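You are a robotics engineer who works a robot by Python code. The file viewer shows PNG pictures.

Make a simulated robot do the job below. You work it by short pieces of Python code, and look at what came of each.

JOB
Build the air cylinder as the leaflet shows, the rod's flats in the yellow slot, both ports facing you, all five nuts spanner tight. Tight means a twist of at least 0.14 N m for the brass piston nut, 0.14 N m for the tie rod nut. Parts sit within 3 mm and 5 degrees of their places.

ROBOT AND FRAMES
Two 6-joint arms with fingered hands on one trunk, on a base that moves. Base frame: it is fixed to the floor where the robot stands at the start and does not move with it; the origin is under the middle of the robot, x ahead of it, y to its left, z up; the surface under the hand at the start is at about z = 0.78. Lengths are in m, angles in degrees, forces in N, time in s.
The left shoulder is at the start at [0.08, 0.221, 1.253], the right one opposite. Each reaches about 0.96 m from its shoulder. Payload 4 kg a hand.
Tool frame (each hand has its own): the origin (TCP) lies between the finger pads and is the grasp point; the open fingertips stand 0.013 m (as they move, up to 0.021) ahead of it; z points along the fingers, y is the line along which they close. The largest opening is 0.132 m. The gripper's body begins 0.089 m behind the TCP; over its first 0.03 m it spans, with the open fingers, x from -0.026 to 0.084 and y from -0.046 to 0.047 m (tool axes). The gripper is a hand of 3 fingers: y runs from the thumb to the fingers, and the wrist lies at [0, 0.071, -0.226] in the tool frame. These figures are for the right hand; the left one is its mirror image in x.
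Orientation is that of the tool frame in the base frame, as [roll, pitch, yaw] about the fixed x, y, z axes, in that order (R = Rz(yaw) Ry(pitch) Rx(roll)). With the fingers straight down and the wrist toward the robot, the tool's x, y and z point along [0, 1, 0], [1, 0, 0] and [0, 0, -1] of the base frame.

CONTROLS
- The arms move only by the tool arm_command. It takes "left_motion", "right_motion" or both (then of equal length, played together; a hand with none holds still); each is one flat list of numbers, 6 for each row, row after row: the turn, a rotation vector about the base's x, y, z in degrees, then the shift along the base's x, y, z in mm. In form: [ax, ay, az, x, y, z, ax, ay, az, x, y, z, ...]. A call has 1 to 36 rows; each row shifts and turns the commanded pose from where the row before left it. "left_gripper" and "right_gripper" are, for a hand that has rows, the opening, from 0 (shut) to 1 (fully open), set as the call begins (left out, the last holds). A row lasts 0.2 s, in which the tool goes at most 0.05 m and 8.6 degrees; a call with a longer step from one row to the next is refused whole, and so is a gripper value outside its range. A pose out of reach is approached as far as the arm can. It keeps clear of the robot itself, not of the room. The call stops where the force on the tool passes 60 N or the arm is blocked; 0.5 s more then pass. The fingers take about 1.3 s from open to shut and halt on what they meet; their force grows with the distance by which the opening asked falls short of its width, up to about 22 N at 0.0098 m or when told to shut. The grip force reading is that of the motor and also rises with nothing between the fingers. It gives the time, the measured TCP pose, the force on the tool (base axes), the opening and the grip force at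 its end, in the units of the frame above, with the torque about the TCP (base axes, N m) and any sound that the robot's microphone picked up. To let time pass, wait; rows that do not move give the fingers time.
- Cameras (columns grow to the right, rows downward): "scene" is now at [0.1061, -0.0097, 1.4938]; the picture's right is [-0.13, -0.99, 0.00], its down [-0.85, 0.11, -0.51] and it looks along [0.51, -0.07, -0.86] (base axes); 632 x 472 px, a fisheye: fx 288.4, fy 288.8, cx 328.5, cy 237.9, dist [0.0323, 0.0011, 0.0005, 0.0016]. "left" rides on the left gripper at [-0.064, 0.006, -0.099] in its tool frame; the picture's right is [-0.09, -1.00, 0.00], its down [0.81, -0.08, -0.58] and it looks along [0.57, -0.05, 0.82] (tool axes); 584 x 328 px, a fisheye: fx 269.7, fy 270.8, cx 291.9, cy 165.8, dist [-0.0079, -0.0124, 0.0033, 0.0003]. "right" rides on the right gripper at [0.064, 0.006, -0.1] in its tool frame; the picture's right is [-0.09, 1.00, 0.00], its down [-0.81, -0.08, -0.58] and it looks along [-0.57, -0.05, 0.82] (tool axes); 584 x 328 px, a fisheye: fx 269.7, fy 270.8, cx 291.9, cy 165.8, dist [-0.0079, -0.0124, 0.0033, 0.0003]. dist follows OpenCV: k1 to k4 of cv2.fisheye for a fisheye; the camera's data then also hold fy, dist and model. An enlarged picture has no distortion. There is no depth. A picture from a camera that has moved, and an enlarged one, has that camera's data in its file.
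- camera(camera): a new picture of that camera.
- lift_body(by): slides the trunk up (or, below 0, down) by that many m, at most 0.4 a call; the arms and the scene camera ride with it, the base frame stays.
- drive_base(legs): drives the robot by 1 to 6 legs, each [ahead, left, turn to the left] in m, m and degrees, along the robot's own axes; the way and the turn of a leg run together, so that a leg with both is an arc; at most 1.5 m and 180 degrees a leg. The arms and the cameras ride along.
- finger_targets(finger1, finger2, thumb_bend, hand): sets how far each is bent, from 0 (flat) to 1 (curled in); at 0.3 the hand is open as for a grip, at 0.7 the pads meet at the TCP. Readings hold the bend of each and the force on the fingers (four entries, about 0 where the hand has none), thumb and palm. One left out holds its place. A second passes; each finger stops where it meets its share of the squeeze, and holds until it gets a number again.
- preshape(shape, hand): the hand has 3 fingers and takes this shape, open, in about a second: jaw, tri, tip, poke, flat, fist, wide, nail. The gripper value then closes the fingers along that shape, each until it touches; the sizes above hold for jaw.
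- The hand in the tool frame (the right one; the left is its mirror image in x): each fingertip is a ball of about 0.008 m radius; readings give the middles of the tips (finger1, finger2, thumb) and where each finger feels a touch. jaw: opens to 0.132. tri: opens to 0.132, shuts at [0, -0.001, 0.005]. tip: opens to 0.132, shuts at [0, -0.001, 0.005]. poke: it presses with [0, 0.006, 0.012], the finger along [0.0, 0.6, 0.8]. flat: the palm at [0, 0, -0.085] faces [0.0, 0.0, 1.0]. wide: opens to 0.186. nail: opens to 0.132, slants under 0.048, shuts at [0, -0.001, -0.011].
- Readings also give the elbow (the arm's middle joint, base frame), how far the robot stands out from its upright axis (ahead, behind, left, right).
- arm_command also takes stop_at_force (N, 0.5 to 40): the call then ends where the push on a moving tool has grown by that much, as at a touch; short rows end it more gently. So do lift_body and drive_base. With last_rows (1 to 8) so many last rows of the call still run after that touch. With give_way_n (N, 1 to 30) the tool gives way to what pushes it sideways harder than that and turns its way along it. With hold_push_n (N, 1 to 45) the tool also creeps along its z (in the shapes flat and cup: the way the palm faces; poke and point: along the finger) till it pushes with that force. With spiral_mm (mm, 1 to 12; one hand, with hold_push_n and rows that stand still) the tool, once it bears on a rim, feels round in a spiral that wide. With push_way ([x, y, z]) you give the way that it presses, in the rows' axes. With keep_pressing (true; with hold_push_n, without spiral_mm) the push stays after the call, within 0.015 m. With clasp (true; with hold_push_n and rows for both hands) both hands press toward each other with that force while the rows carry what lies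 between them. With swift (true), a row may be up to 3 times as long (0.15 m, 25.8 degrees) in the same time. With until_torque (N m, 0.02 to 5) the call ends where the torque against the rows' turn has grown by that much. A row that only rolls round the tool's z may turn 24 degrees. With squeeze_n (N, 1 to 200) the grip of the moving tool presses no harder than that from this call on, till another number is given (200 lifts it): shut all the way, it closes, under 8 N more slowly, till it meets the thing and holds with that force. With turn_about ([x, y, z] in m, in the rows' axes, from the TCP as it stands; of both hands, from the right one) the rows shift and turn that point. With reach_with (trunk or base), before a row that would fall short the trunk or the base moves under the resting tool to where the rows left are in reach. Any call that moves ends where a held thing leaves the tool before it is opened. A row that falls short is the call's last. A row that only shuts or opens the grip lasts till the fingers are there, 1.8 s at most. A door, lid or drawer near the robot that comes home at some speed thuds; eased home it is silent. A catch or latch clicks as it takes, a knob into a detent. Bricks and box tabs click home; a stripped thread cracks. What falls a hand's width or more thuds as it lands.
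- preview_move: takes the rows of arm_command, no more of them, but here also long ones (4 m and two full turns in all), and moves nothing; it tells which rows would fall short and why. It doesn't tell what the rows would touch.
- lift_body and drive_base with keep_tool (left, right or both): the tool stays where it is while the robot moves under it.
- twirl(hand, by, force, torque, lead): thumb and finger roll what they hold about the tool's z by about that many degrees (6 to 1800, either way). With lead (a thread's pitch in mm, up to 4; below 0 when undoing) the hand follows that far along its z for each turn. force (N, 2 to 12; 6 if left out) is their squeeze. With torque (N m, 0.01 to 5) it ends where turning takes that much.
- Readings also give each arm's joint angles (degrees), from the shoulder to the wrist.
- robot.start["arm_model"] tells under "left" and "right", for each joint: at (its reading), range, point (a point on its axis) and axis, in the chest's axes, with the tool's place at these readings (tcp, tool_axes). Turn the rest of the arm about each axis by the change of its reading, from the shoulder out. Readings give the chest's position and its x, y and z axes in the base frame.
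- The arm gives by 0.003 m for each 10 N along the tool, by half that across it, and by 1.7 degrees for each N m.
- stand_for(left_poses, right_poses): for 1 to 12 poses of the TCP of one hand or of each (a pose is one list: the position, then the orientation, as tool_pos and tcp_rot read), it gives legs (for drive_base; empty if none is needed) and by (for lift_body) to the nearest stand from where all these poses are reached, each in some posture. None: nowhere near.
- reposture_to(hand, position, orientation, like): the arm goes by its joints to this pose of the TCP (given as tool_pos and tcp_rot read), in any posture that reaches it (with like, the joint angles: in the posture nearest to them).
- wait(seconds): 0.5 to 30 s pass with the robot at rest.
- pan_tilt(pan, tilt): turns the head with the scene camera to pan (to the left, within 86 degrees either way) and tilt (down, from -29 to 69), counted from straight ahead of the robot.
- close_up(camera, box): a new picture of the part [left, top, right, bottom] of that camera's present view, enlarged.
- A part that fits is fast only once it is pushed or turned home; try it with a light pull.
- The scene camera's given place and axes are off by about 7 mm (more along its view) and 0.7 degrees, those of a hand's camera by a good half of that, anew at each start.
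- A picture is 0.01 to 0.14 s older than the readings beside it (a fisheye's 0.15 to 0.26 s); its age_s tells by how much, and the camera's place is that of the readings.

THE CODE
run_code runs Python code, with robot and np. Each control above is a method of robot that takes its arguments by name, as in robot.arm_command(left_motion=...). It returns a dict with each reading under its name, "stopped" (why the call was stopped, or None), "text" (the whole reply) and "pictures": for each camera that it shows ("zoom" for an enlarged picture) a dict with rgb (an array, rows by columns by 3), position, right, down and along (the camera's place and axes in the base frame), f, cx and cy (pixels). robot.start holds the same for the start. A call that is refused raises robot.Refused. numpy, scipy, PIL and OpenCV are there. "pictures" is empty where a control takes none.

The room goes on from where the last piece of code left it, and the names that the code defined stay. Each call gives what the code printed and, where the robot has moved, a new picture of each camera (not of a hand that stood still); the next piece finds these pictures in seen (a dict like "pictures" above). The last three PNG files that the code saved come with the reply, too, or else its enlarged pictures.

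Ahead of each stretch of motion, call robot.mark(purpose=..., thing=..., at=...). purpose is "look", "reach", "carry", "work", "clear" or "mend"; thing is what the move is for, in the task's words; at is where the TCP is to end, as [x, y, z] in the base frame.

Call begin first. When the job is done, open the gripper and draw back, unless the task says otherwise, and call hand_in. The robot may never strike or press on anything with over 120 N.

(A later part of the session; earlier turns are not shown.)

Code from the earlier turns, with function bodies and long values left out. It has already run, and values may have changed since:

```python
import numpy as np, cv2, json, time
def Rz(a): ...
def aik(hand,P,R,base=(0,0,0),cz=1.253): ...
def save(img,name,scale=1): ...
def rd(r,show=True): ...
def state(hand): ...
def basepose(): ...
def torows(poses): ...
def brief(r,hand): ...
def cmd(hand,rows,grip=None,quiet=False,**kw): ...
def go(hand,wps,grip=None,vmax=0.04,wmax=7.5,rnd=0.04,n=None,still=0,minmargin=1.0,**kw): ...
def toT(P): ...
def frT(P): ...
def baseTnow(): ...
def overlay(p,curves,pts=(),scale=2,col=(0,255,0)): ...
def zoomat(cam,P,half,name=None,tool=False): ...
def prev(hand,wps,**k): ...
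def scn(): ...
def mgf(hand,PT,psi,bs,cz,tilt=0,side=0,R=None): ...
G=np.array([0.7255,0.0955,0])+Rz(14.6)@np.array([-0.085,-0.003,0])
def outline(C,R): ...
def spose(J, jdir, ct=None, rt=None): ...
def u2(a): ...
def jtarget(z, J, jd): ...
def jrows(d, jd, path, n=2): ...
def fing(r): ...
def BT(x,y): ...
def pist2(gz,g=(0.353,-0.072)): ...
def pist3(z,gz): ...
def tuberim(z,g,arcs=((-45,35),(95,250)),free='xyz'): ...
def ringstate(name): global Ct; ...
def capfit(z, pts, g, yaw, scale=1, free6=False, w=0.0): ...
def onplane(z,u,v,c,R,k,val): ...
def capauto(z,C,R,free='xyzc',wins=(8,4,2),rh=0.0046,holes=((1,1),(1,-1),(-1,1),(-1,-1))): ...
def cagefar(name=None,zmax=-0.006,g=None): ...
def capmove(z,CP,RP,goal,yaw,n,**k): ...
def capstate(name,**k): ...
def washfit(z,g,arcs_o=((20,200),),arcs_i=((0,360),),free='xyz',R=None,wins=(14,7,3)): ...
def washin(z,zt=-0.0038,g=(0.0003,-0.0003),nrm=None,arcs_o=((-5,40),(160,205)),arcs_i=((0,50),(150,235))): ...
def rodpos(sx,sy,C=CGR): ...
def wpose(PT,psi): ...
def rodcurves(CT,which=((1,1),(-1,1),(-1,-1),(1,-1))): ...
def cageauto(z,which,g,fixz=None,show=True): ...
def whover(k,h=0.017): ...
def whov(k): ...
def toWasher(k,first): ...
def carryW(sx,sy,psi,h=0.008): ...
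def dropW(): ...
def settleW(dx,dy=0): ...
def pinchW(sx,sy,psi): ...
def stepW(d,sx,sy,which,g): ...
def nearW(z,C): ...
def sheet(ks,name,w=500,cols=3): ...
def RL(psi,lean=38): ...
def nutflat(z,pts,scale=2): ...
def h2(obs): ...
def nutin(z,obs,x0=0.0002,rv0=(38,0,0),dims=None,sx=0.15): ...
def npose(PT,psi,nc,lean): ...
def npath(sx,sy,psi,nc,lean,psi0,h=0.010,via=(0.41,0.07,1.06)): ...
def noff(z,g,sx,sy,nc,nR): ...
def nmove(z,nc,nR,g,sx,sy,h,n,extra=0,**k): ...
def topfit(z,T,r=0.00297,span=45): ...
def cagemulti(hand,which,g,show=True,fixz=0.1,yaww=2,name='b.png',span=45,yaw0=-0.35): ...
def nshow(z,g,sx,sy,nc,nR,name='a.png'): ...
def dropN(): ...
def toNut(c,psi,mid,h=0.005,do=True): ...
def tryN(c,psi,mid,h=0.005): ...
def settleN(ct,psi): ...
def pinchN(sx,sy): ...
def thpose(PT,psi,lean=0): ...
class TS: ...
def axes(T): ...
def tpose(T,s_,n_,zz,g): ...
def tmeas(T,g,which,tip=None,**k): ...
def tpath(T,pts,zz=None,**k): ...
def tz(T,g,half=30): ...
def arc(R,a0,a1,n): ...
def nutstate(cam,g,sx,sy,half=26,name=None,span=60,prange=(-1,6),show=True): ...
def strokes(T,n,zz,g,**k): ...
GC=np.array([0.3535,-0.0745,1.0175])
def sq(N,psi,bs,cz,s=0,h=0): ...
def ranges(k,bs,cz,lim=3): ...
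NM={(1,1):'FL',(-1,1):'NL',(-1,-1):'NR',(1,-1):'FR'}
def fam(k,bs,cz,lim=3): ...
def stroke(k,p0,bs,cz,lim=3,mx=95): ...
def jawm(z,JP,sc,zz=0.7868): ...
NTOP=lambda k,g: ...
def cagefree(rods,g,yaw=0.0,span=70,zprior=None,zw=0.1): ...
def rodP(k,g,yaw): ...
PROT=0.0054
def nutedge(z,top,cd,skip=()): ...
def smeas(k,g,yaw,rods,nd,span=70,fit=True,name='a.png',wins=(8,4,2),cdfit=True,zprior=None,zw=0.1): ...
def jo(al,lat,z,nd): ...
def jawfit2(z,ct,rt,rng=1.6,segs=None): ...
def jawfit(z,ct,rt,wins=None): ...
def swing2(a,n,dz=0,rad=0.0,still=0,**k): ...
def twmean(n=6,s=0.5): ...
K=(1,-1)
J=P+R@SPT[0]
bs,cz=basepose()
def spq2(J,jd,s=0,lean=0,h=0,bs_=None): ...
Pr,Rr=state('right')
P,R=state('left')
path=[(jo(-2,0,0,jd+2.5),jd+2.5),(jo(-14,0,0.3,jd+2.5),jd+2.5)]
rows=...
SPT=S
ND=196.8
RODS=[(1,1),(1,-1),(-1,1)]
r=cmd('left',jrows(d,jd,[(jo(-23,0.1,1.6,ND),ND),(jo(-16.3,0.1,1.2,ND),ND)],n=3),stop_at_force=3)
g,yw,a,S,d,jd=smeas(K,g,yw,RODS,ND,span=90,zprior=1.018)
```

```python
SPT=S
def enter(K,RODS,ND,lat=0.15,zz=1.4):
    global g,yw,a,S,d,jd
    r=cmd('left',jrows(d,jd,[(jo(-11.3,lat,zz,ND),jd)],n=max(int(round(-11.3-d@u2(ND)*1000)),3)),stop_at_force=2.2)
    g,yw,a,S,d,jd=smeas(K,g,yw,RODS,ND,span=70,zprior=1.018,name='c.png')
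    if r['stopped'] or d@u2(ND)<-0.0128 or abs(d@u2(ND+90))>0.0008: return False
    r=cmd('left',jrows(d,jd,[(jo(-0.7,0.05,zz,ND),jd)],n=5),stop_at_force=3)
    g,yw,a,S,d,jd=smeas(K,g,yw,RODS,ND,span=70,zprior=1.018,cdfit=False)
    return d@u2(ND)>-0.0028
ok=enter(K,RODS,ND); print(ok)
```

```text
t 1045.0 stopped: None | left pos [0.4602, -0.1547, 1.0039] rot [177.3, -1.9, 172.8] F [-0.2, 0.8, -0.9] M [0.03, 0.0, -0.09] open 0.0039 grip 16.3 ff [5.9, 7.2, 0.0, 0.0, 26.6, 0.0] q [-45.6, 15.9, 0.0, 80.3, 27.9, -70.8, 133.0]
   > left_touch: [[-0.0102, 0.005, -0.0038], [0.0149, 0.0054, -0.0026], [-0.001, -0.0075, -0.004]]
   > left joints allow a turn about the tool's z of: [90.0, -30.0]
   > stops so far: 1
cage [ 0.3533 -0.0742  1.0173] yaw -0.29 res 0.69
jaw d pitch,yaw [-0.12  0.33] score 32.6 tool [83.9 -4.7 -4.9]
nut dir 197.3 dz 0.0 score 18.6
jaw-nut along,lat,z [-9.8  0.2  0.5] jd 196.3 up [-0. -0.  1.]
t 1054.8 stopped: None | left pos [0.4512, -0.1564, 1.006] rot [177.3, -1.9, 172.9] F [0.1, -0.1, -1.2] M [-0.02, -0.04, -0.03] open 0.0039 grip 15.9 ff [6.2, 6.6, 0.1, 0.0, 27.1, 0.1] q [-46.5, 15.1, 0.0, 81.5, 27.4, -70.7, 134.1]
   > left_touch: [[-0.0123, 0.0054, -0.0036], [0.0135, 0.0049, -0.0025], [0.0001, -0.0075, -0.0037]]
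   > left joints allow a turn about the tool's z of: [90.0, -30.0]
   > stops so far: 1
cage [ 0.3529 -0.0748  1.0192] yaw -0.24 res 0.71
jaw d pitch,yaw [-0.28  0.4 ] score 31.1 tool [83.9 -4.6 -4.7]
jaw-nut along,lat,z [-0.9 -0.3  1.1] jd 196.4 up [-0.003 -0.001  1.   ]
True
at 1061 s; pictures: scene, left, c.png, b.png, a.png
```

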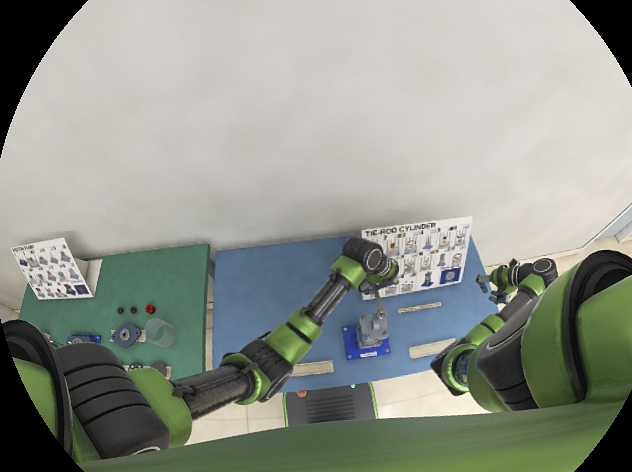

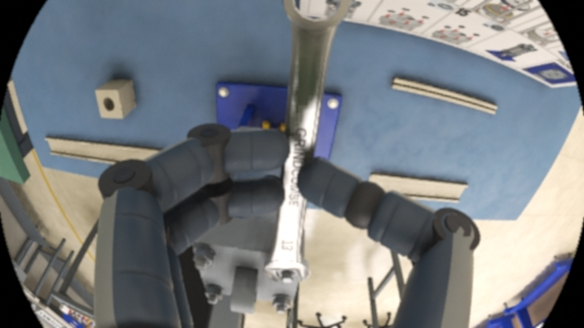

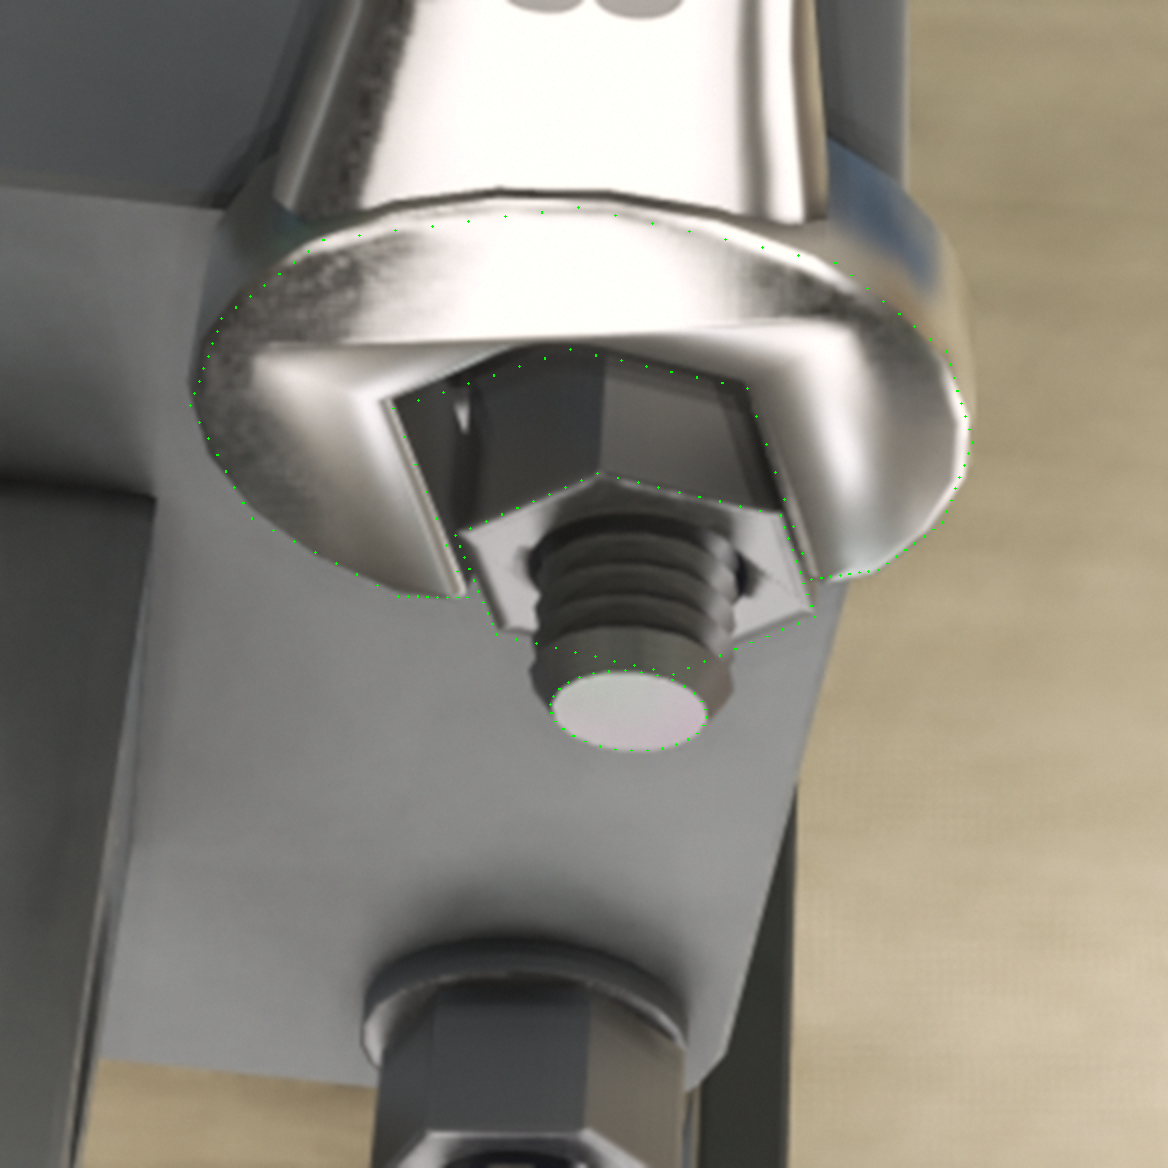

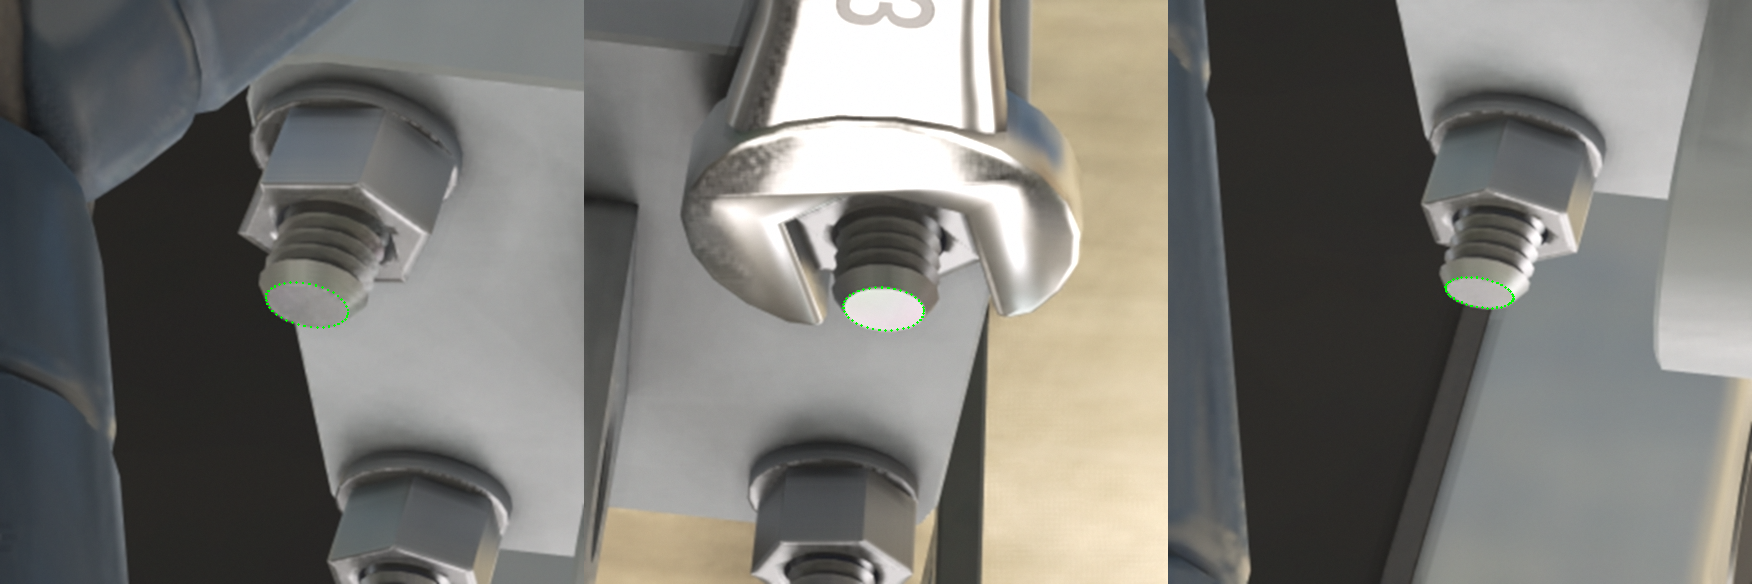

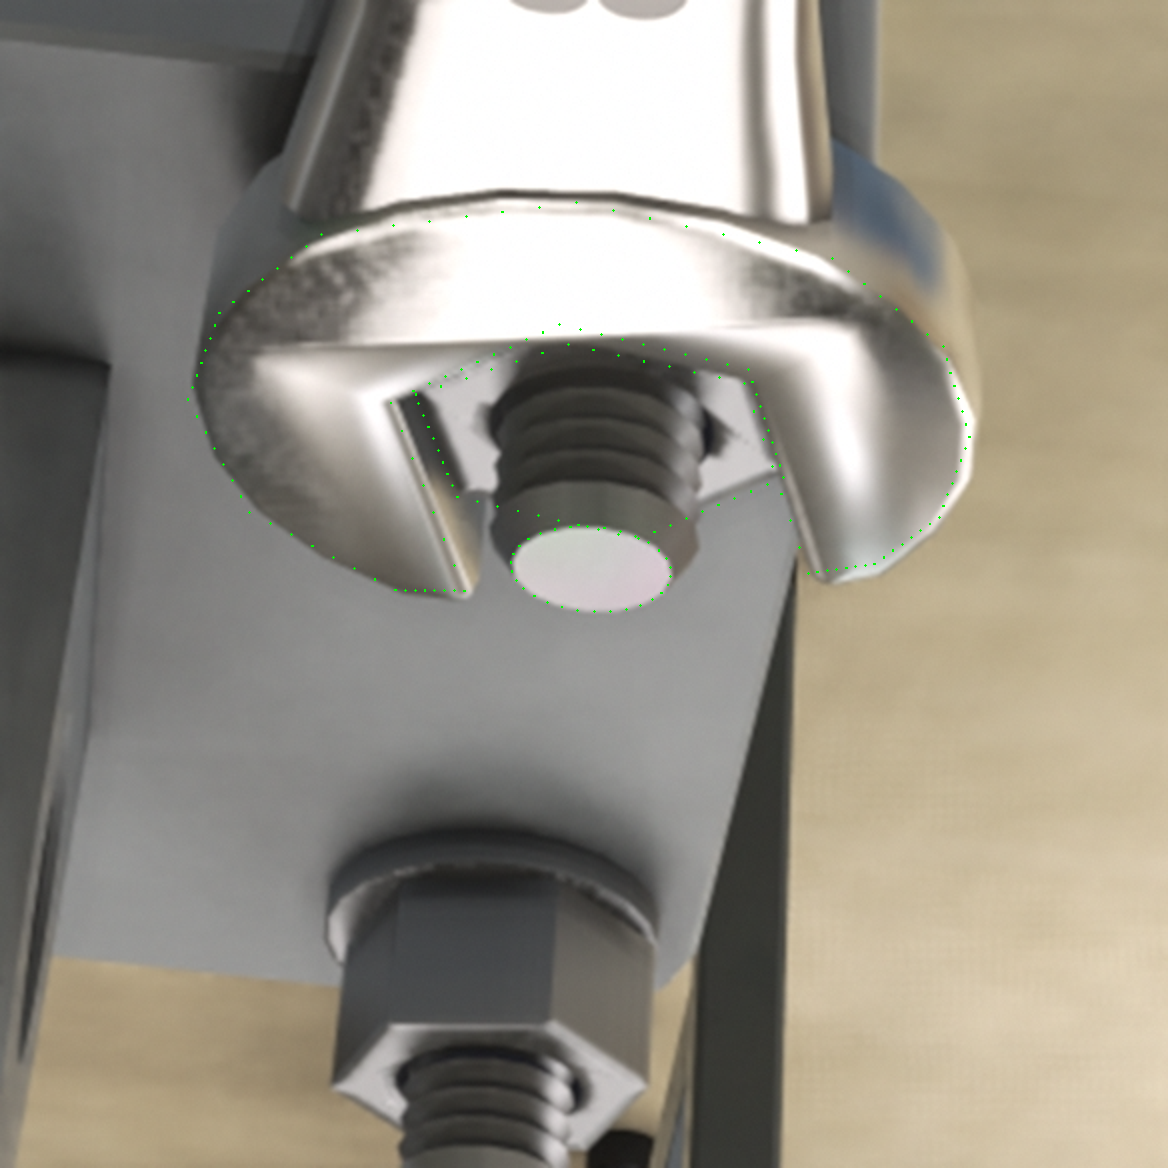

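```python
SPT=S
P,R=state('left'); arm=R@SPT[0]
rows=[0,0,-3.0,0,0,0]*34
print(robot.preview_move(left_motion=torows([(P+arm-Rz(-k*3.)@R@SPT[0],Rz(-k*3.)@R) for k in range(35)]))['text'].split('\n')[0][:300])
bs,cz=basepose(); print([spq2(P+arm,j) for j in (170,150,130,110,100,92)])
tot=0
for aa in (30,15,12,10,10,8,8):
    r,T=swing2(-aa,int(np.ceil(aa/2.7)),stop_at_force=6); tot+=aa; print('total',tot)
    if r['stopped'] or T>0.29: break
a=zoomat('left',SPT[0]+[0.006,0,0],30,'sm',tool=True); P,R=a['tool']; save(overlay(a,outline(P+R@SPT[0],R@SPT[1])),'a.png')
```

```text
every row is in reach
[(np.float64(34.6), [-48, 24, 69, 36, -80, 110]), (np.float64(27.0), [-51, 29, 60, 37, -88, 94]), (np.float64(19.3), [-54, 34, 52, 36, -96, 79]), (np.float64(11.6), [-58, 36, 48, 32, -103, 65]), (np.float64(7.6), [-60, 36, 48, 30, -107, 57]), (np.float64(4.4), [-61, 36, 48, 27, -111, 52])]
TWIST 0.046 M 0.03 F along 0.61 F tang 0.19 Fz 0.0
   t 1066.6 jd 166.4 fing -1.182 ff [6.7, 6.7, 0.0, 0.1, 27.8, 0.1] stopped None []
total 30
TWIST 0.089 M 0.05 F along -1.75 F tang 0.47 Fz -1.8
   t 1068.7 jd 151.1 fing -1.146 ff [6.7, 6.8, 0.1, 0.0, 27.3, 0.0] stopped None []
total 45
TWIST 0.212 M 0.07 F along -1.35 F tang 1.68 Fz -0.9
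   t 1070.5 jd 139.3 fing -0.743 ff [7.1, 6.1, 0.0, 0.0, 23.6, 0.0] stopped None []
total 57
TWIST 0.261 M 0.11 F along -1.63 F tang 1.8 Fz -1.7
   t 1072.1 jd 129.7 fing -0.683 ff [7.1, 6.1, 0.1, 0.0, 23.2, 0.0] stopped None []
total 67
TWIST 0.369 M 0.09 F along -2.69 F tang 3.32 Fz -1.6
   t 1073.7 jd 119.5 fing -0.584 ff [7.1, 6.8, 0.0, 0.0, 22.3, 0.0] stopped None []
total 77
at 1074 s; pictures: scene, left, a.png
```

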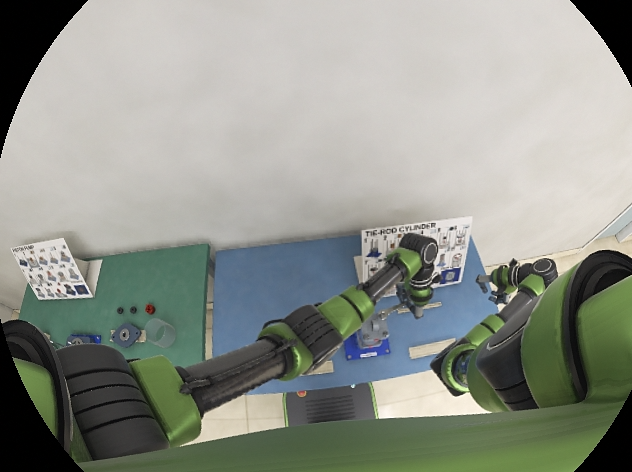

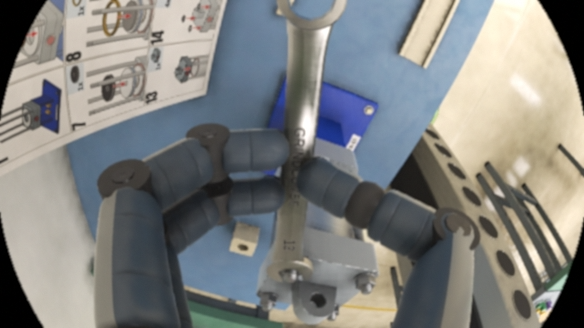

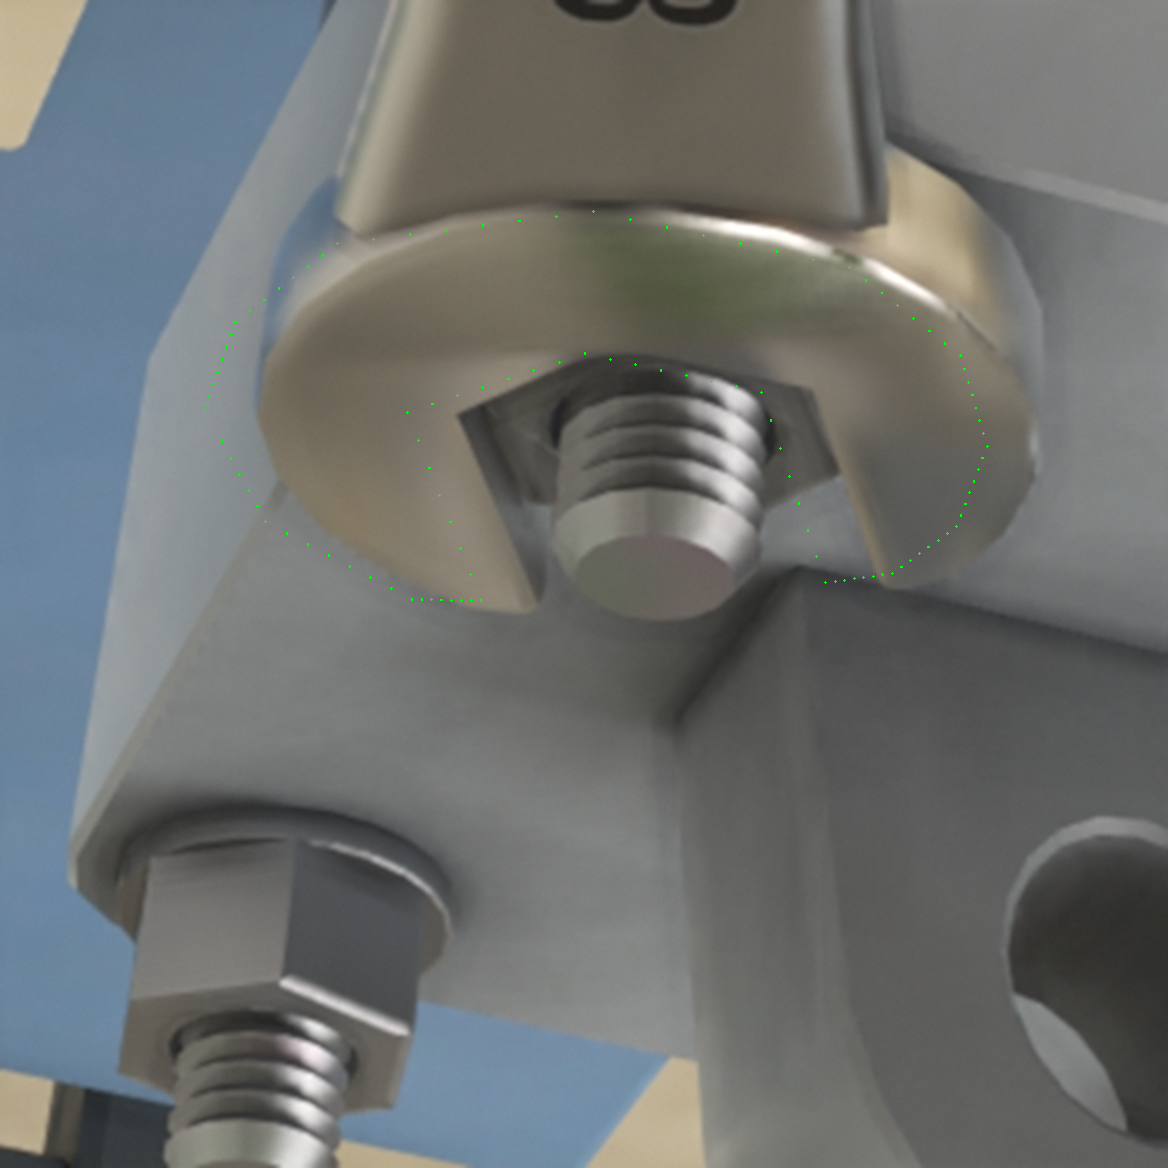

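```python
r,T=swing2(-7,4,rad=-0.2,stop_at_force=6)
if not r['stopped'] and T<0.5: r,T=swing2(-5,5)
Tm=twmean(3)
a=zoomat('left',SPT[0]+[0.006,0,0],30,'sm',tool=True); P,R=a['tool']; S=jawfit2(a,*SPT,rng=2.6); save(overlay(a,outline(P+R@S[0],R@S[1])),'a.png')
```

```text
TWIST 0.522 M 0.13 F along -3.37 F tang 4.66 Fz -1.2
   t 1075.1 jd 112.5 fing -0.357 ff [8.0, 7.1, 0.1, 0.1, 21.1, 0.0] stopped None []
MEAN twist 0.499 +- 0.019 (M 0.103, F part 0.396) along -2.7 Fz -1.5 [0.12 0.1  0.09] [0.42 0.39 0.38]
jaw d pitch,yaw [ 0.4  -1.45] score 20.7 tool [83.7 -6.7 -5.2]
at 1077 s; pictures: scene, left, a.png
```

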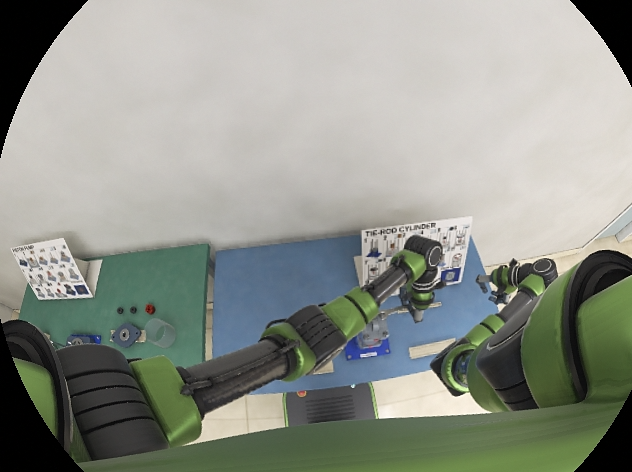

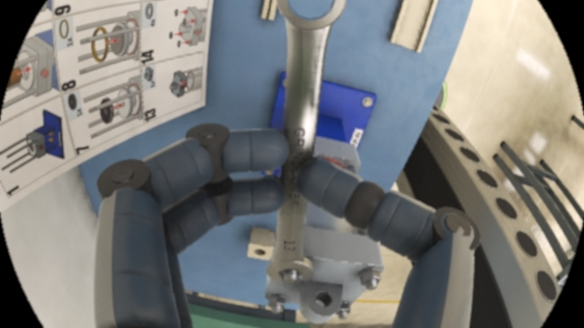

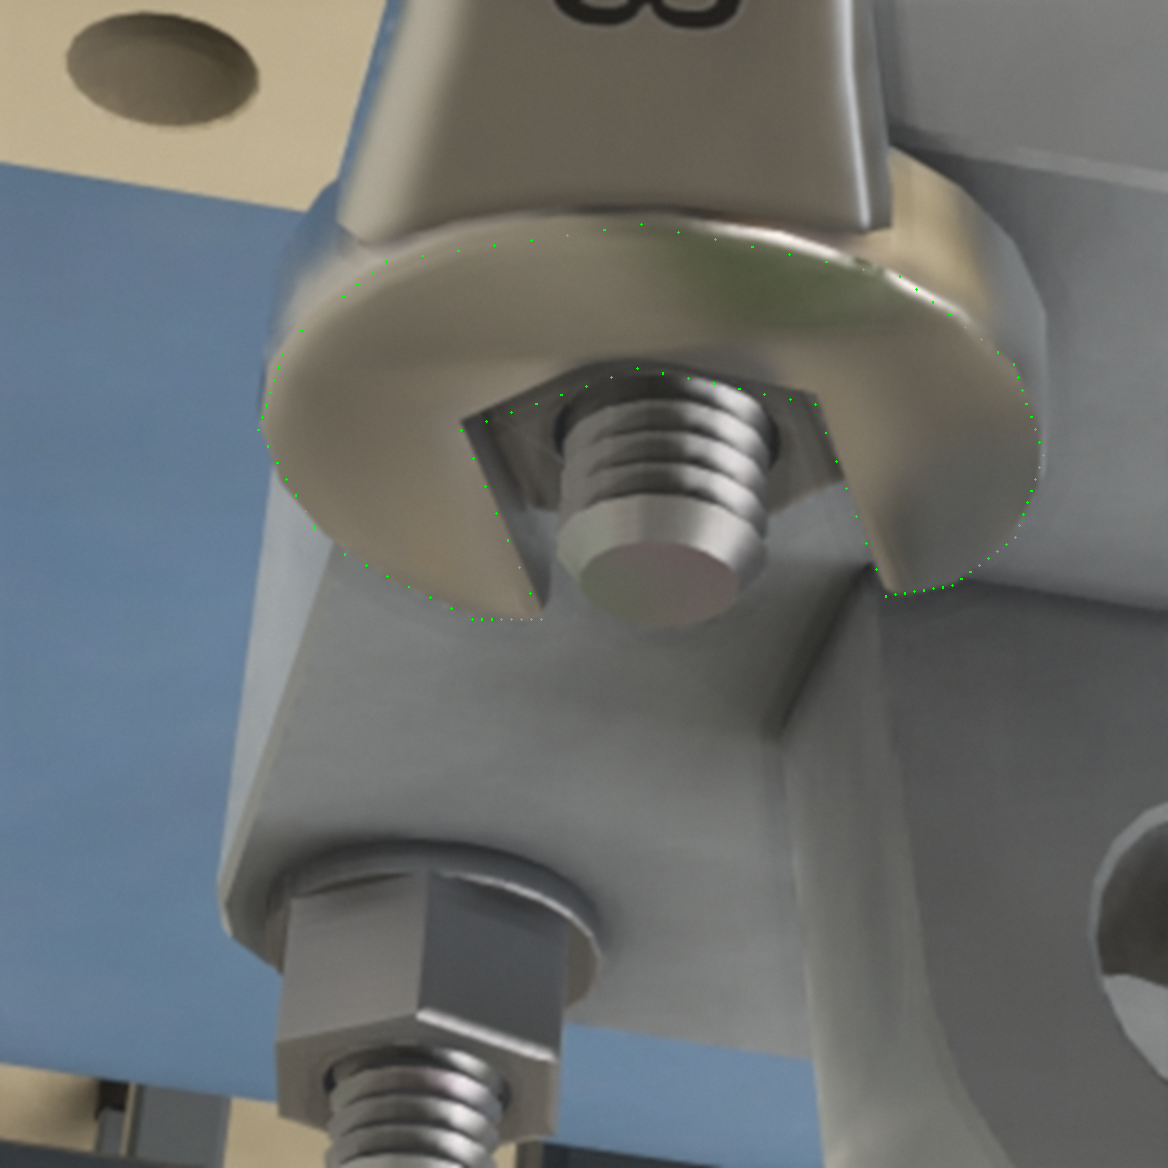

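```python
SPT=S
P,R=state('left'); jd=np.degrees(np.arctan2(*toT(R@SPT[1][:,0])[1::-1]))%360; print(jd)
robot.mark(purpose='clear',thing='spanner off the far-right tie rod nut',at=(P-frT(0.024*u2(jd))).tolist())
rows=jrows(np.zeros(3),jd,[(jo(-1.0,0,0,jd+3),jd+3),(jo(-13,0,0.3,jd+3),jd+3),(jo(-23,0,2.5,jd+3),jd+5)],n=3)
r=cmd('left',rows,stop_at_force=8)
if not r['stopped']:
    K=(-1,-1); ND=161.3; RODS=[(1,1),(1,-1),(-1,-1)]
    g,yw,a,S,d,jd=smeas(K,g,0,RODS,ND,span=110,zprior=1.018,cdfit=False,name='c.png')
    SPT=S; print(d,jd)
```

```text
113.97243973624357
t 1079.6 stopped: None | left pos [0.3858, -0.2536, 1.0094] rot [177.7, -1.8, 93.5] F [0.3, -0.4, -0.4] M [-0.03, 0.0, -0.01] open 0.0045 grip 15.6 ff [5.8, 7.2, 0.0, 0.1, 24.1, 0.1] q [-56.9, 40.7, 0.0, 40.8, 34.2, -97.6, 68.1]
   > left_touch: [[-0.0136, 0.0047, -0.0036], [0.0119, 0.0046, -0.0045], [0.0019, -0.0077, -0.004]]
   > left joints allow a turn about the tool's z of: [20.0, -100.0]
   > stops so far: 1
cage [ 0.3544 -0.0729  1.0188] yaw -0.37 res 0.72
jaw d pitch,yaw [0.04 0.75] score 21.1 tool [83.8 -5.6 -5.3]
jaw-nut along,lat,z [-70.5  -2.4   3.9] jd 117.8 up [0.007 0.001 1.   ]
[ 0.0676 -0.0204  0.0039] 117.7676331559237
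at 1080 s; pictures: scene, left, b.png, c.png
```

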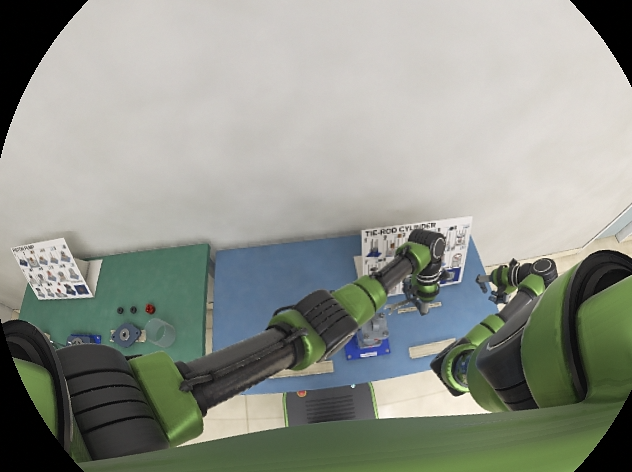

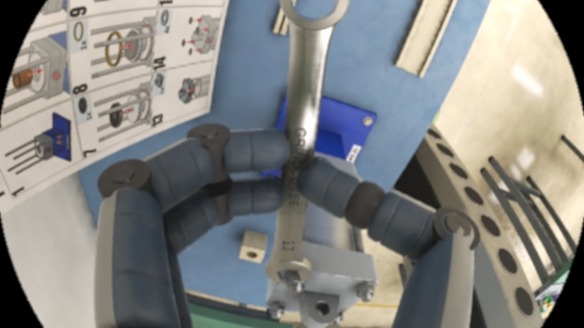

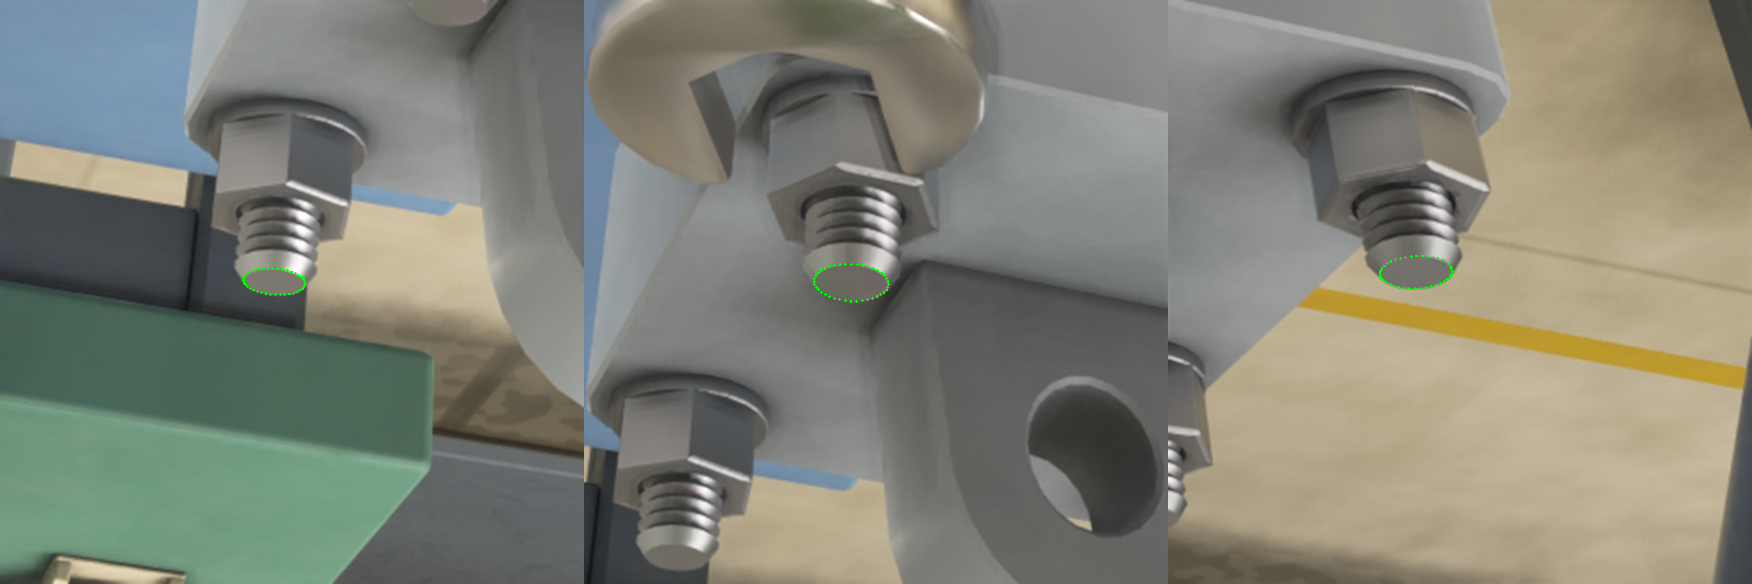

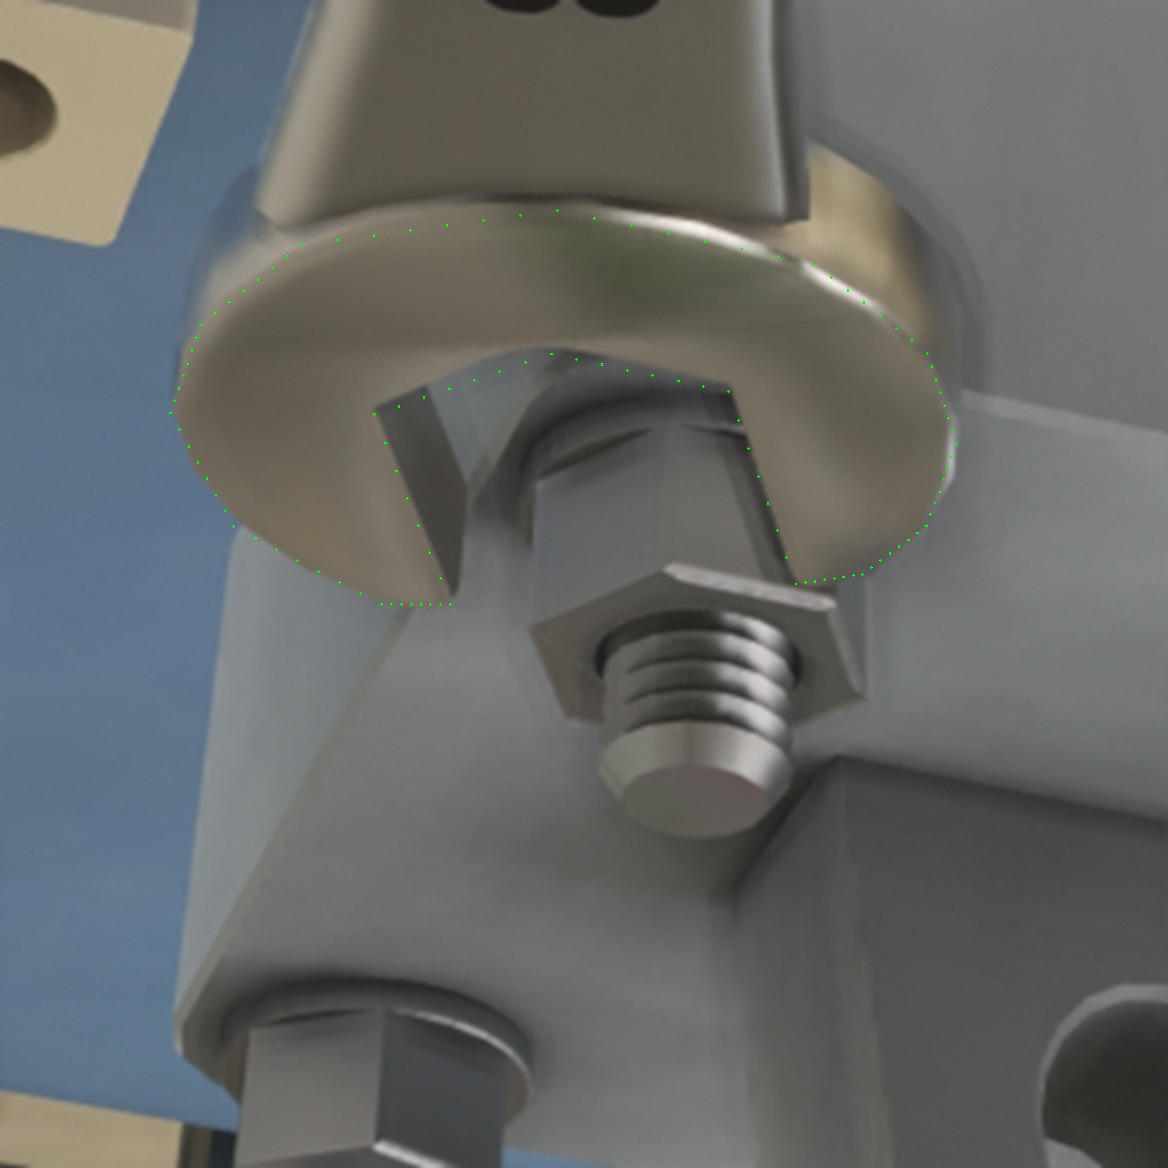

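```python
N=rodP(K,g,yw)-[0,0,PROT]
wps=[jtarget(a,N+np.array([0.048,-0.029,0.004]),134),jtarget(a,N+jo(-22,0,3.0,ND),ND)]
o=prev('left',wps,vmax=0.012,wmax=6,rnd=0.008); print(o)
if o[2].startswith('every'):
    robot.mark(purpose='carry',thing='spanner to the near-right tie rod nut',at=wps[-1][0].tolist())
    r=go('left',wps,vmax=0.012,wmax=6,rnd=0.008)
    RODS=[(-1,1),(1,-1),(-1,-1)]
    g,yw,a,S,d,jd=smeas(K,g,0,RODS,ND,span=110,zprior=1.018)
```

```text
((np.float64(17.2), np.float64(5.1), array([-53.,  22.,   0.,  71.,  36., -84., 107.])), 9, 'every row is in reach')
t 1081.9 stopped: None | left pos [0.394, -0.2052, 1.0069] rot [177.2, -2.0, 137.2] F [-1.0, 0.0, -1.2] M [0.01, 0.01, -0.03] open 0.0045 grip 16.3 ff [5.6, 7.3, 0.1, 0.1, 25.2, 0.1] q [-53.2, 22.6, 0.0, 70.8, 36.0, -83.6, 107.4]
   > left_touch: [[-0.014, 0.0049, -0.004], [0.0119, 0.0047, -0.0025], [0.0017, -0.0077, -0.0043]]
   > left joints allow a turn about the tool's z of: [70.0, -60.0]
   > stops so far: 1
rod (-1, 1) left out {'rms': 1.33, 'n': 62, 'inl': 23}
cage [ 0.3523 -0.0734  1.0174] yaw 0.28 res 0.14
jaw d pitch,yaw [ 0.12 -0.25] score 28.4 tool [83.8 -6.  -5.5]
nut dir 162.8 dz 0.0 score 21.2
jaw-nut along,lat,z [-21.6  -0.3   3.7] jd 161.6 up [ 0.002 -0.006  1.   ]
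at 1082 s; pictures: scene, left, b.png, a.png
```

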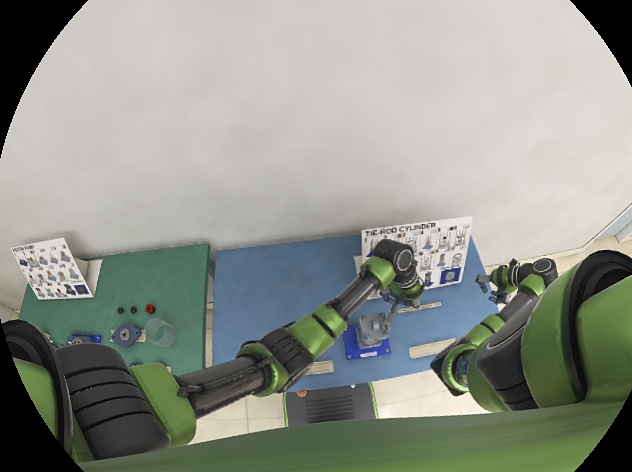

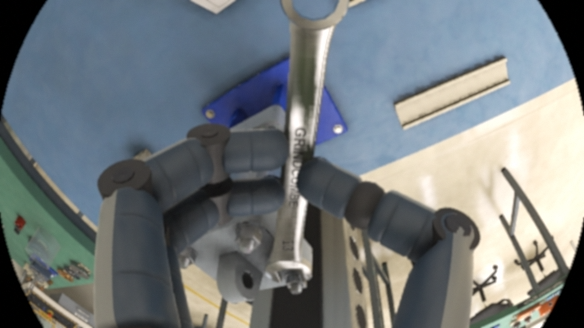

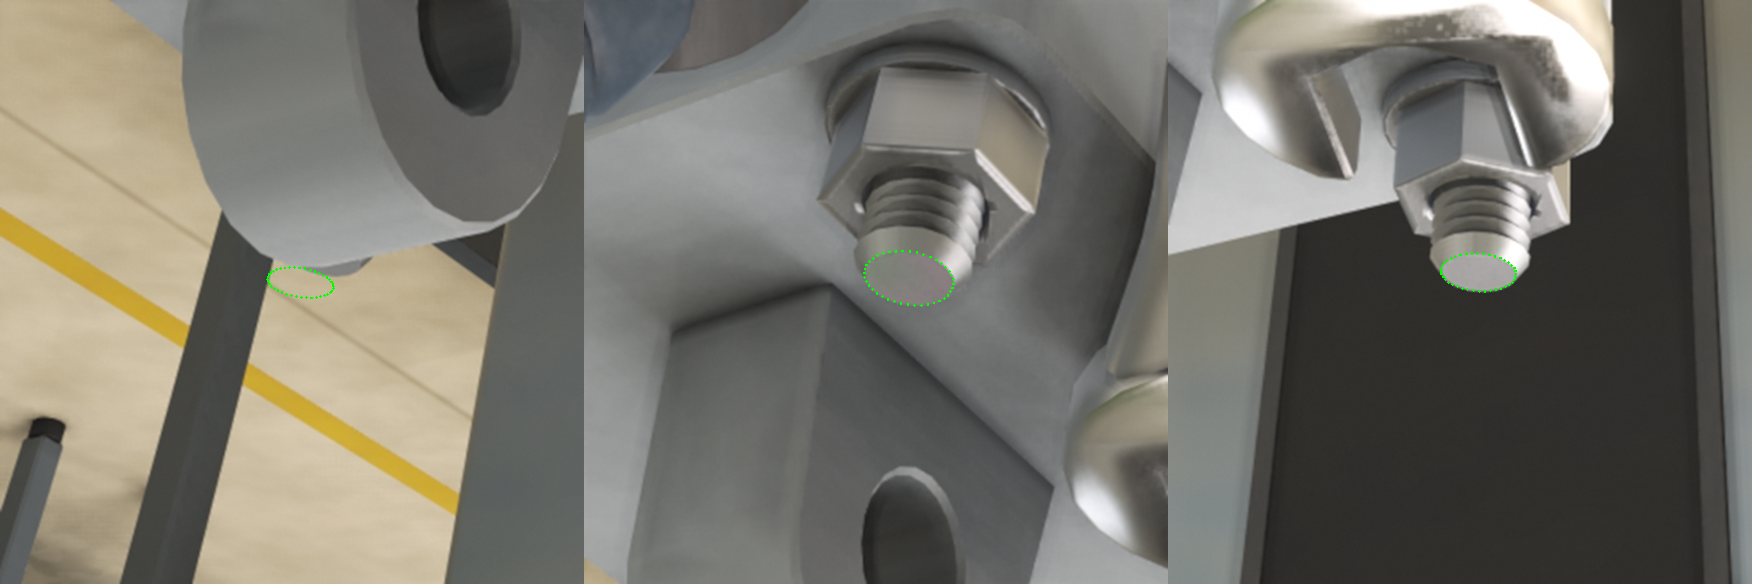

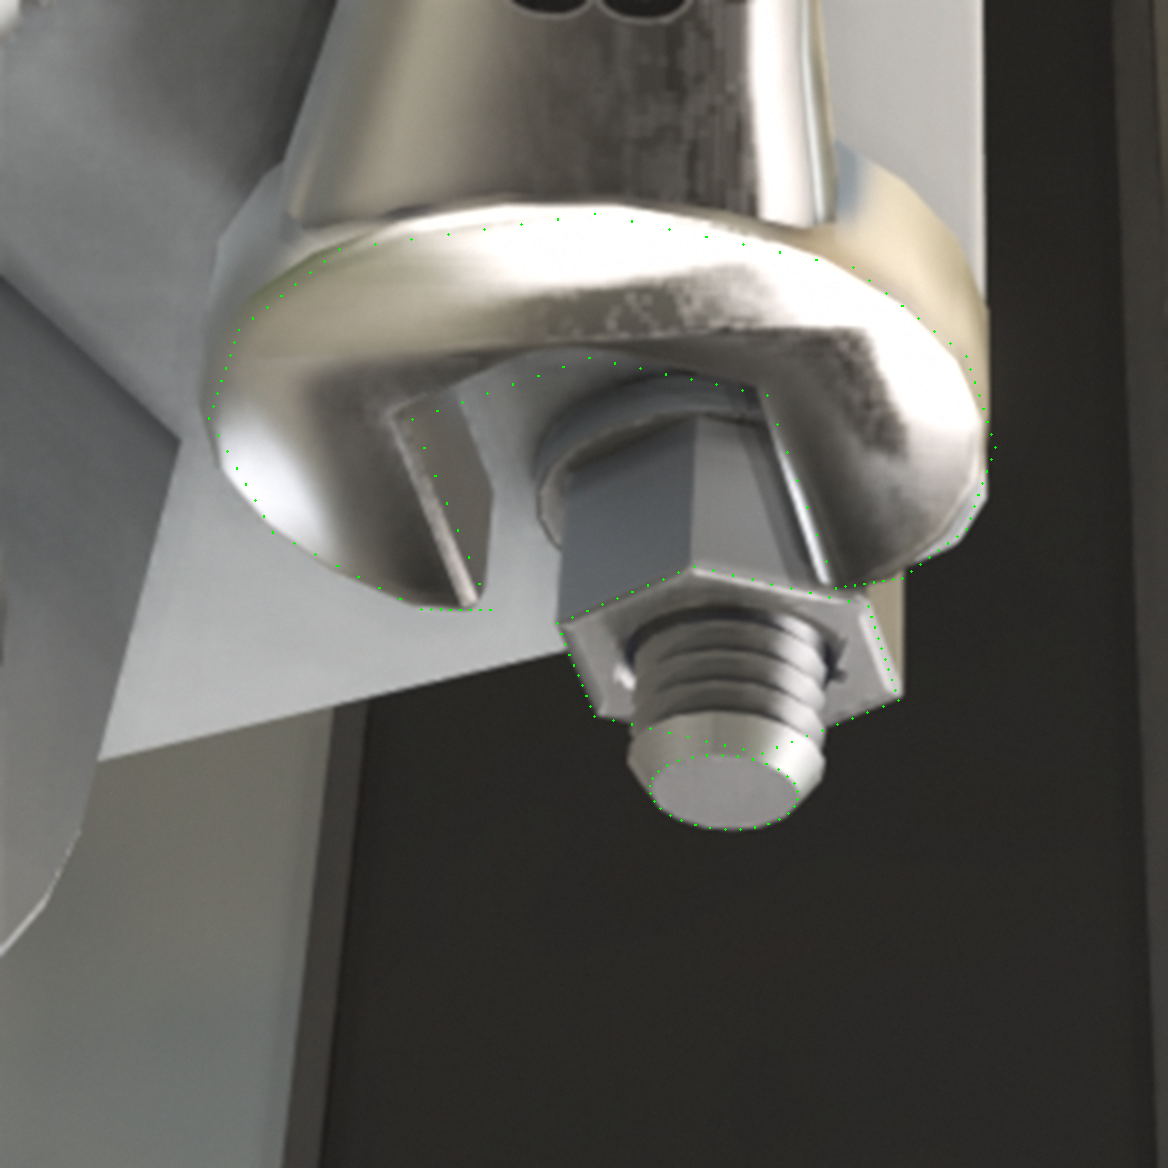

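```python
ND=162.3; RODS=[(1,1),(1,-1),(-1,-1)]
g,yw,a,S,d,jd=smeas(K,g,0,RODS,ND,span=70,zprior=1.018,fit=False)
```

```text
cage [ 0.353  -0.0738  1.0178] yaw 0.06 res 0.54
nut dir 162.3 dz 0.0 score 21.1
jaw-nut along,lat,z [-21.1  -0.4   3.2] jd 161.4 up [ 0.001 -0.004  1.   ]
at 1082 s; pictures: b.png, a.png
```

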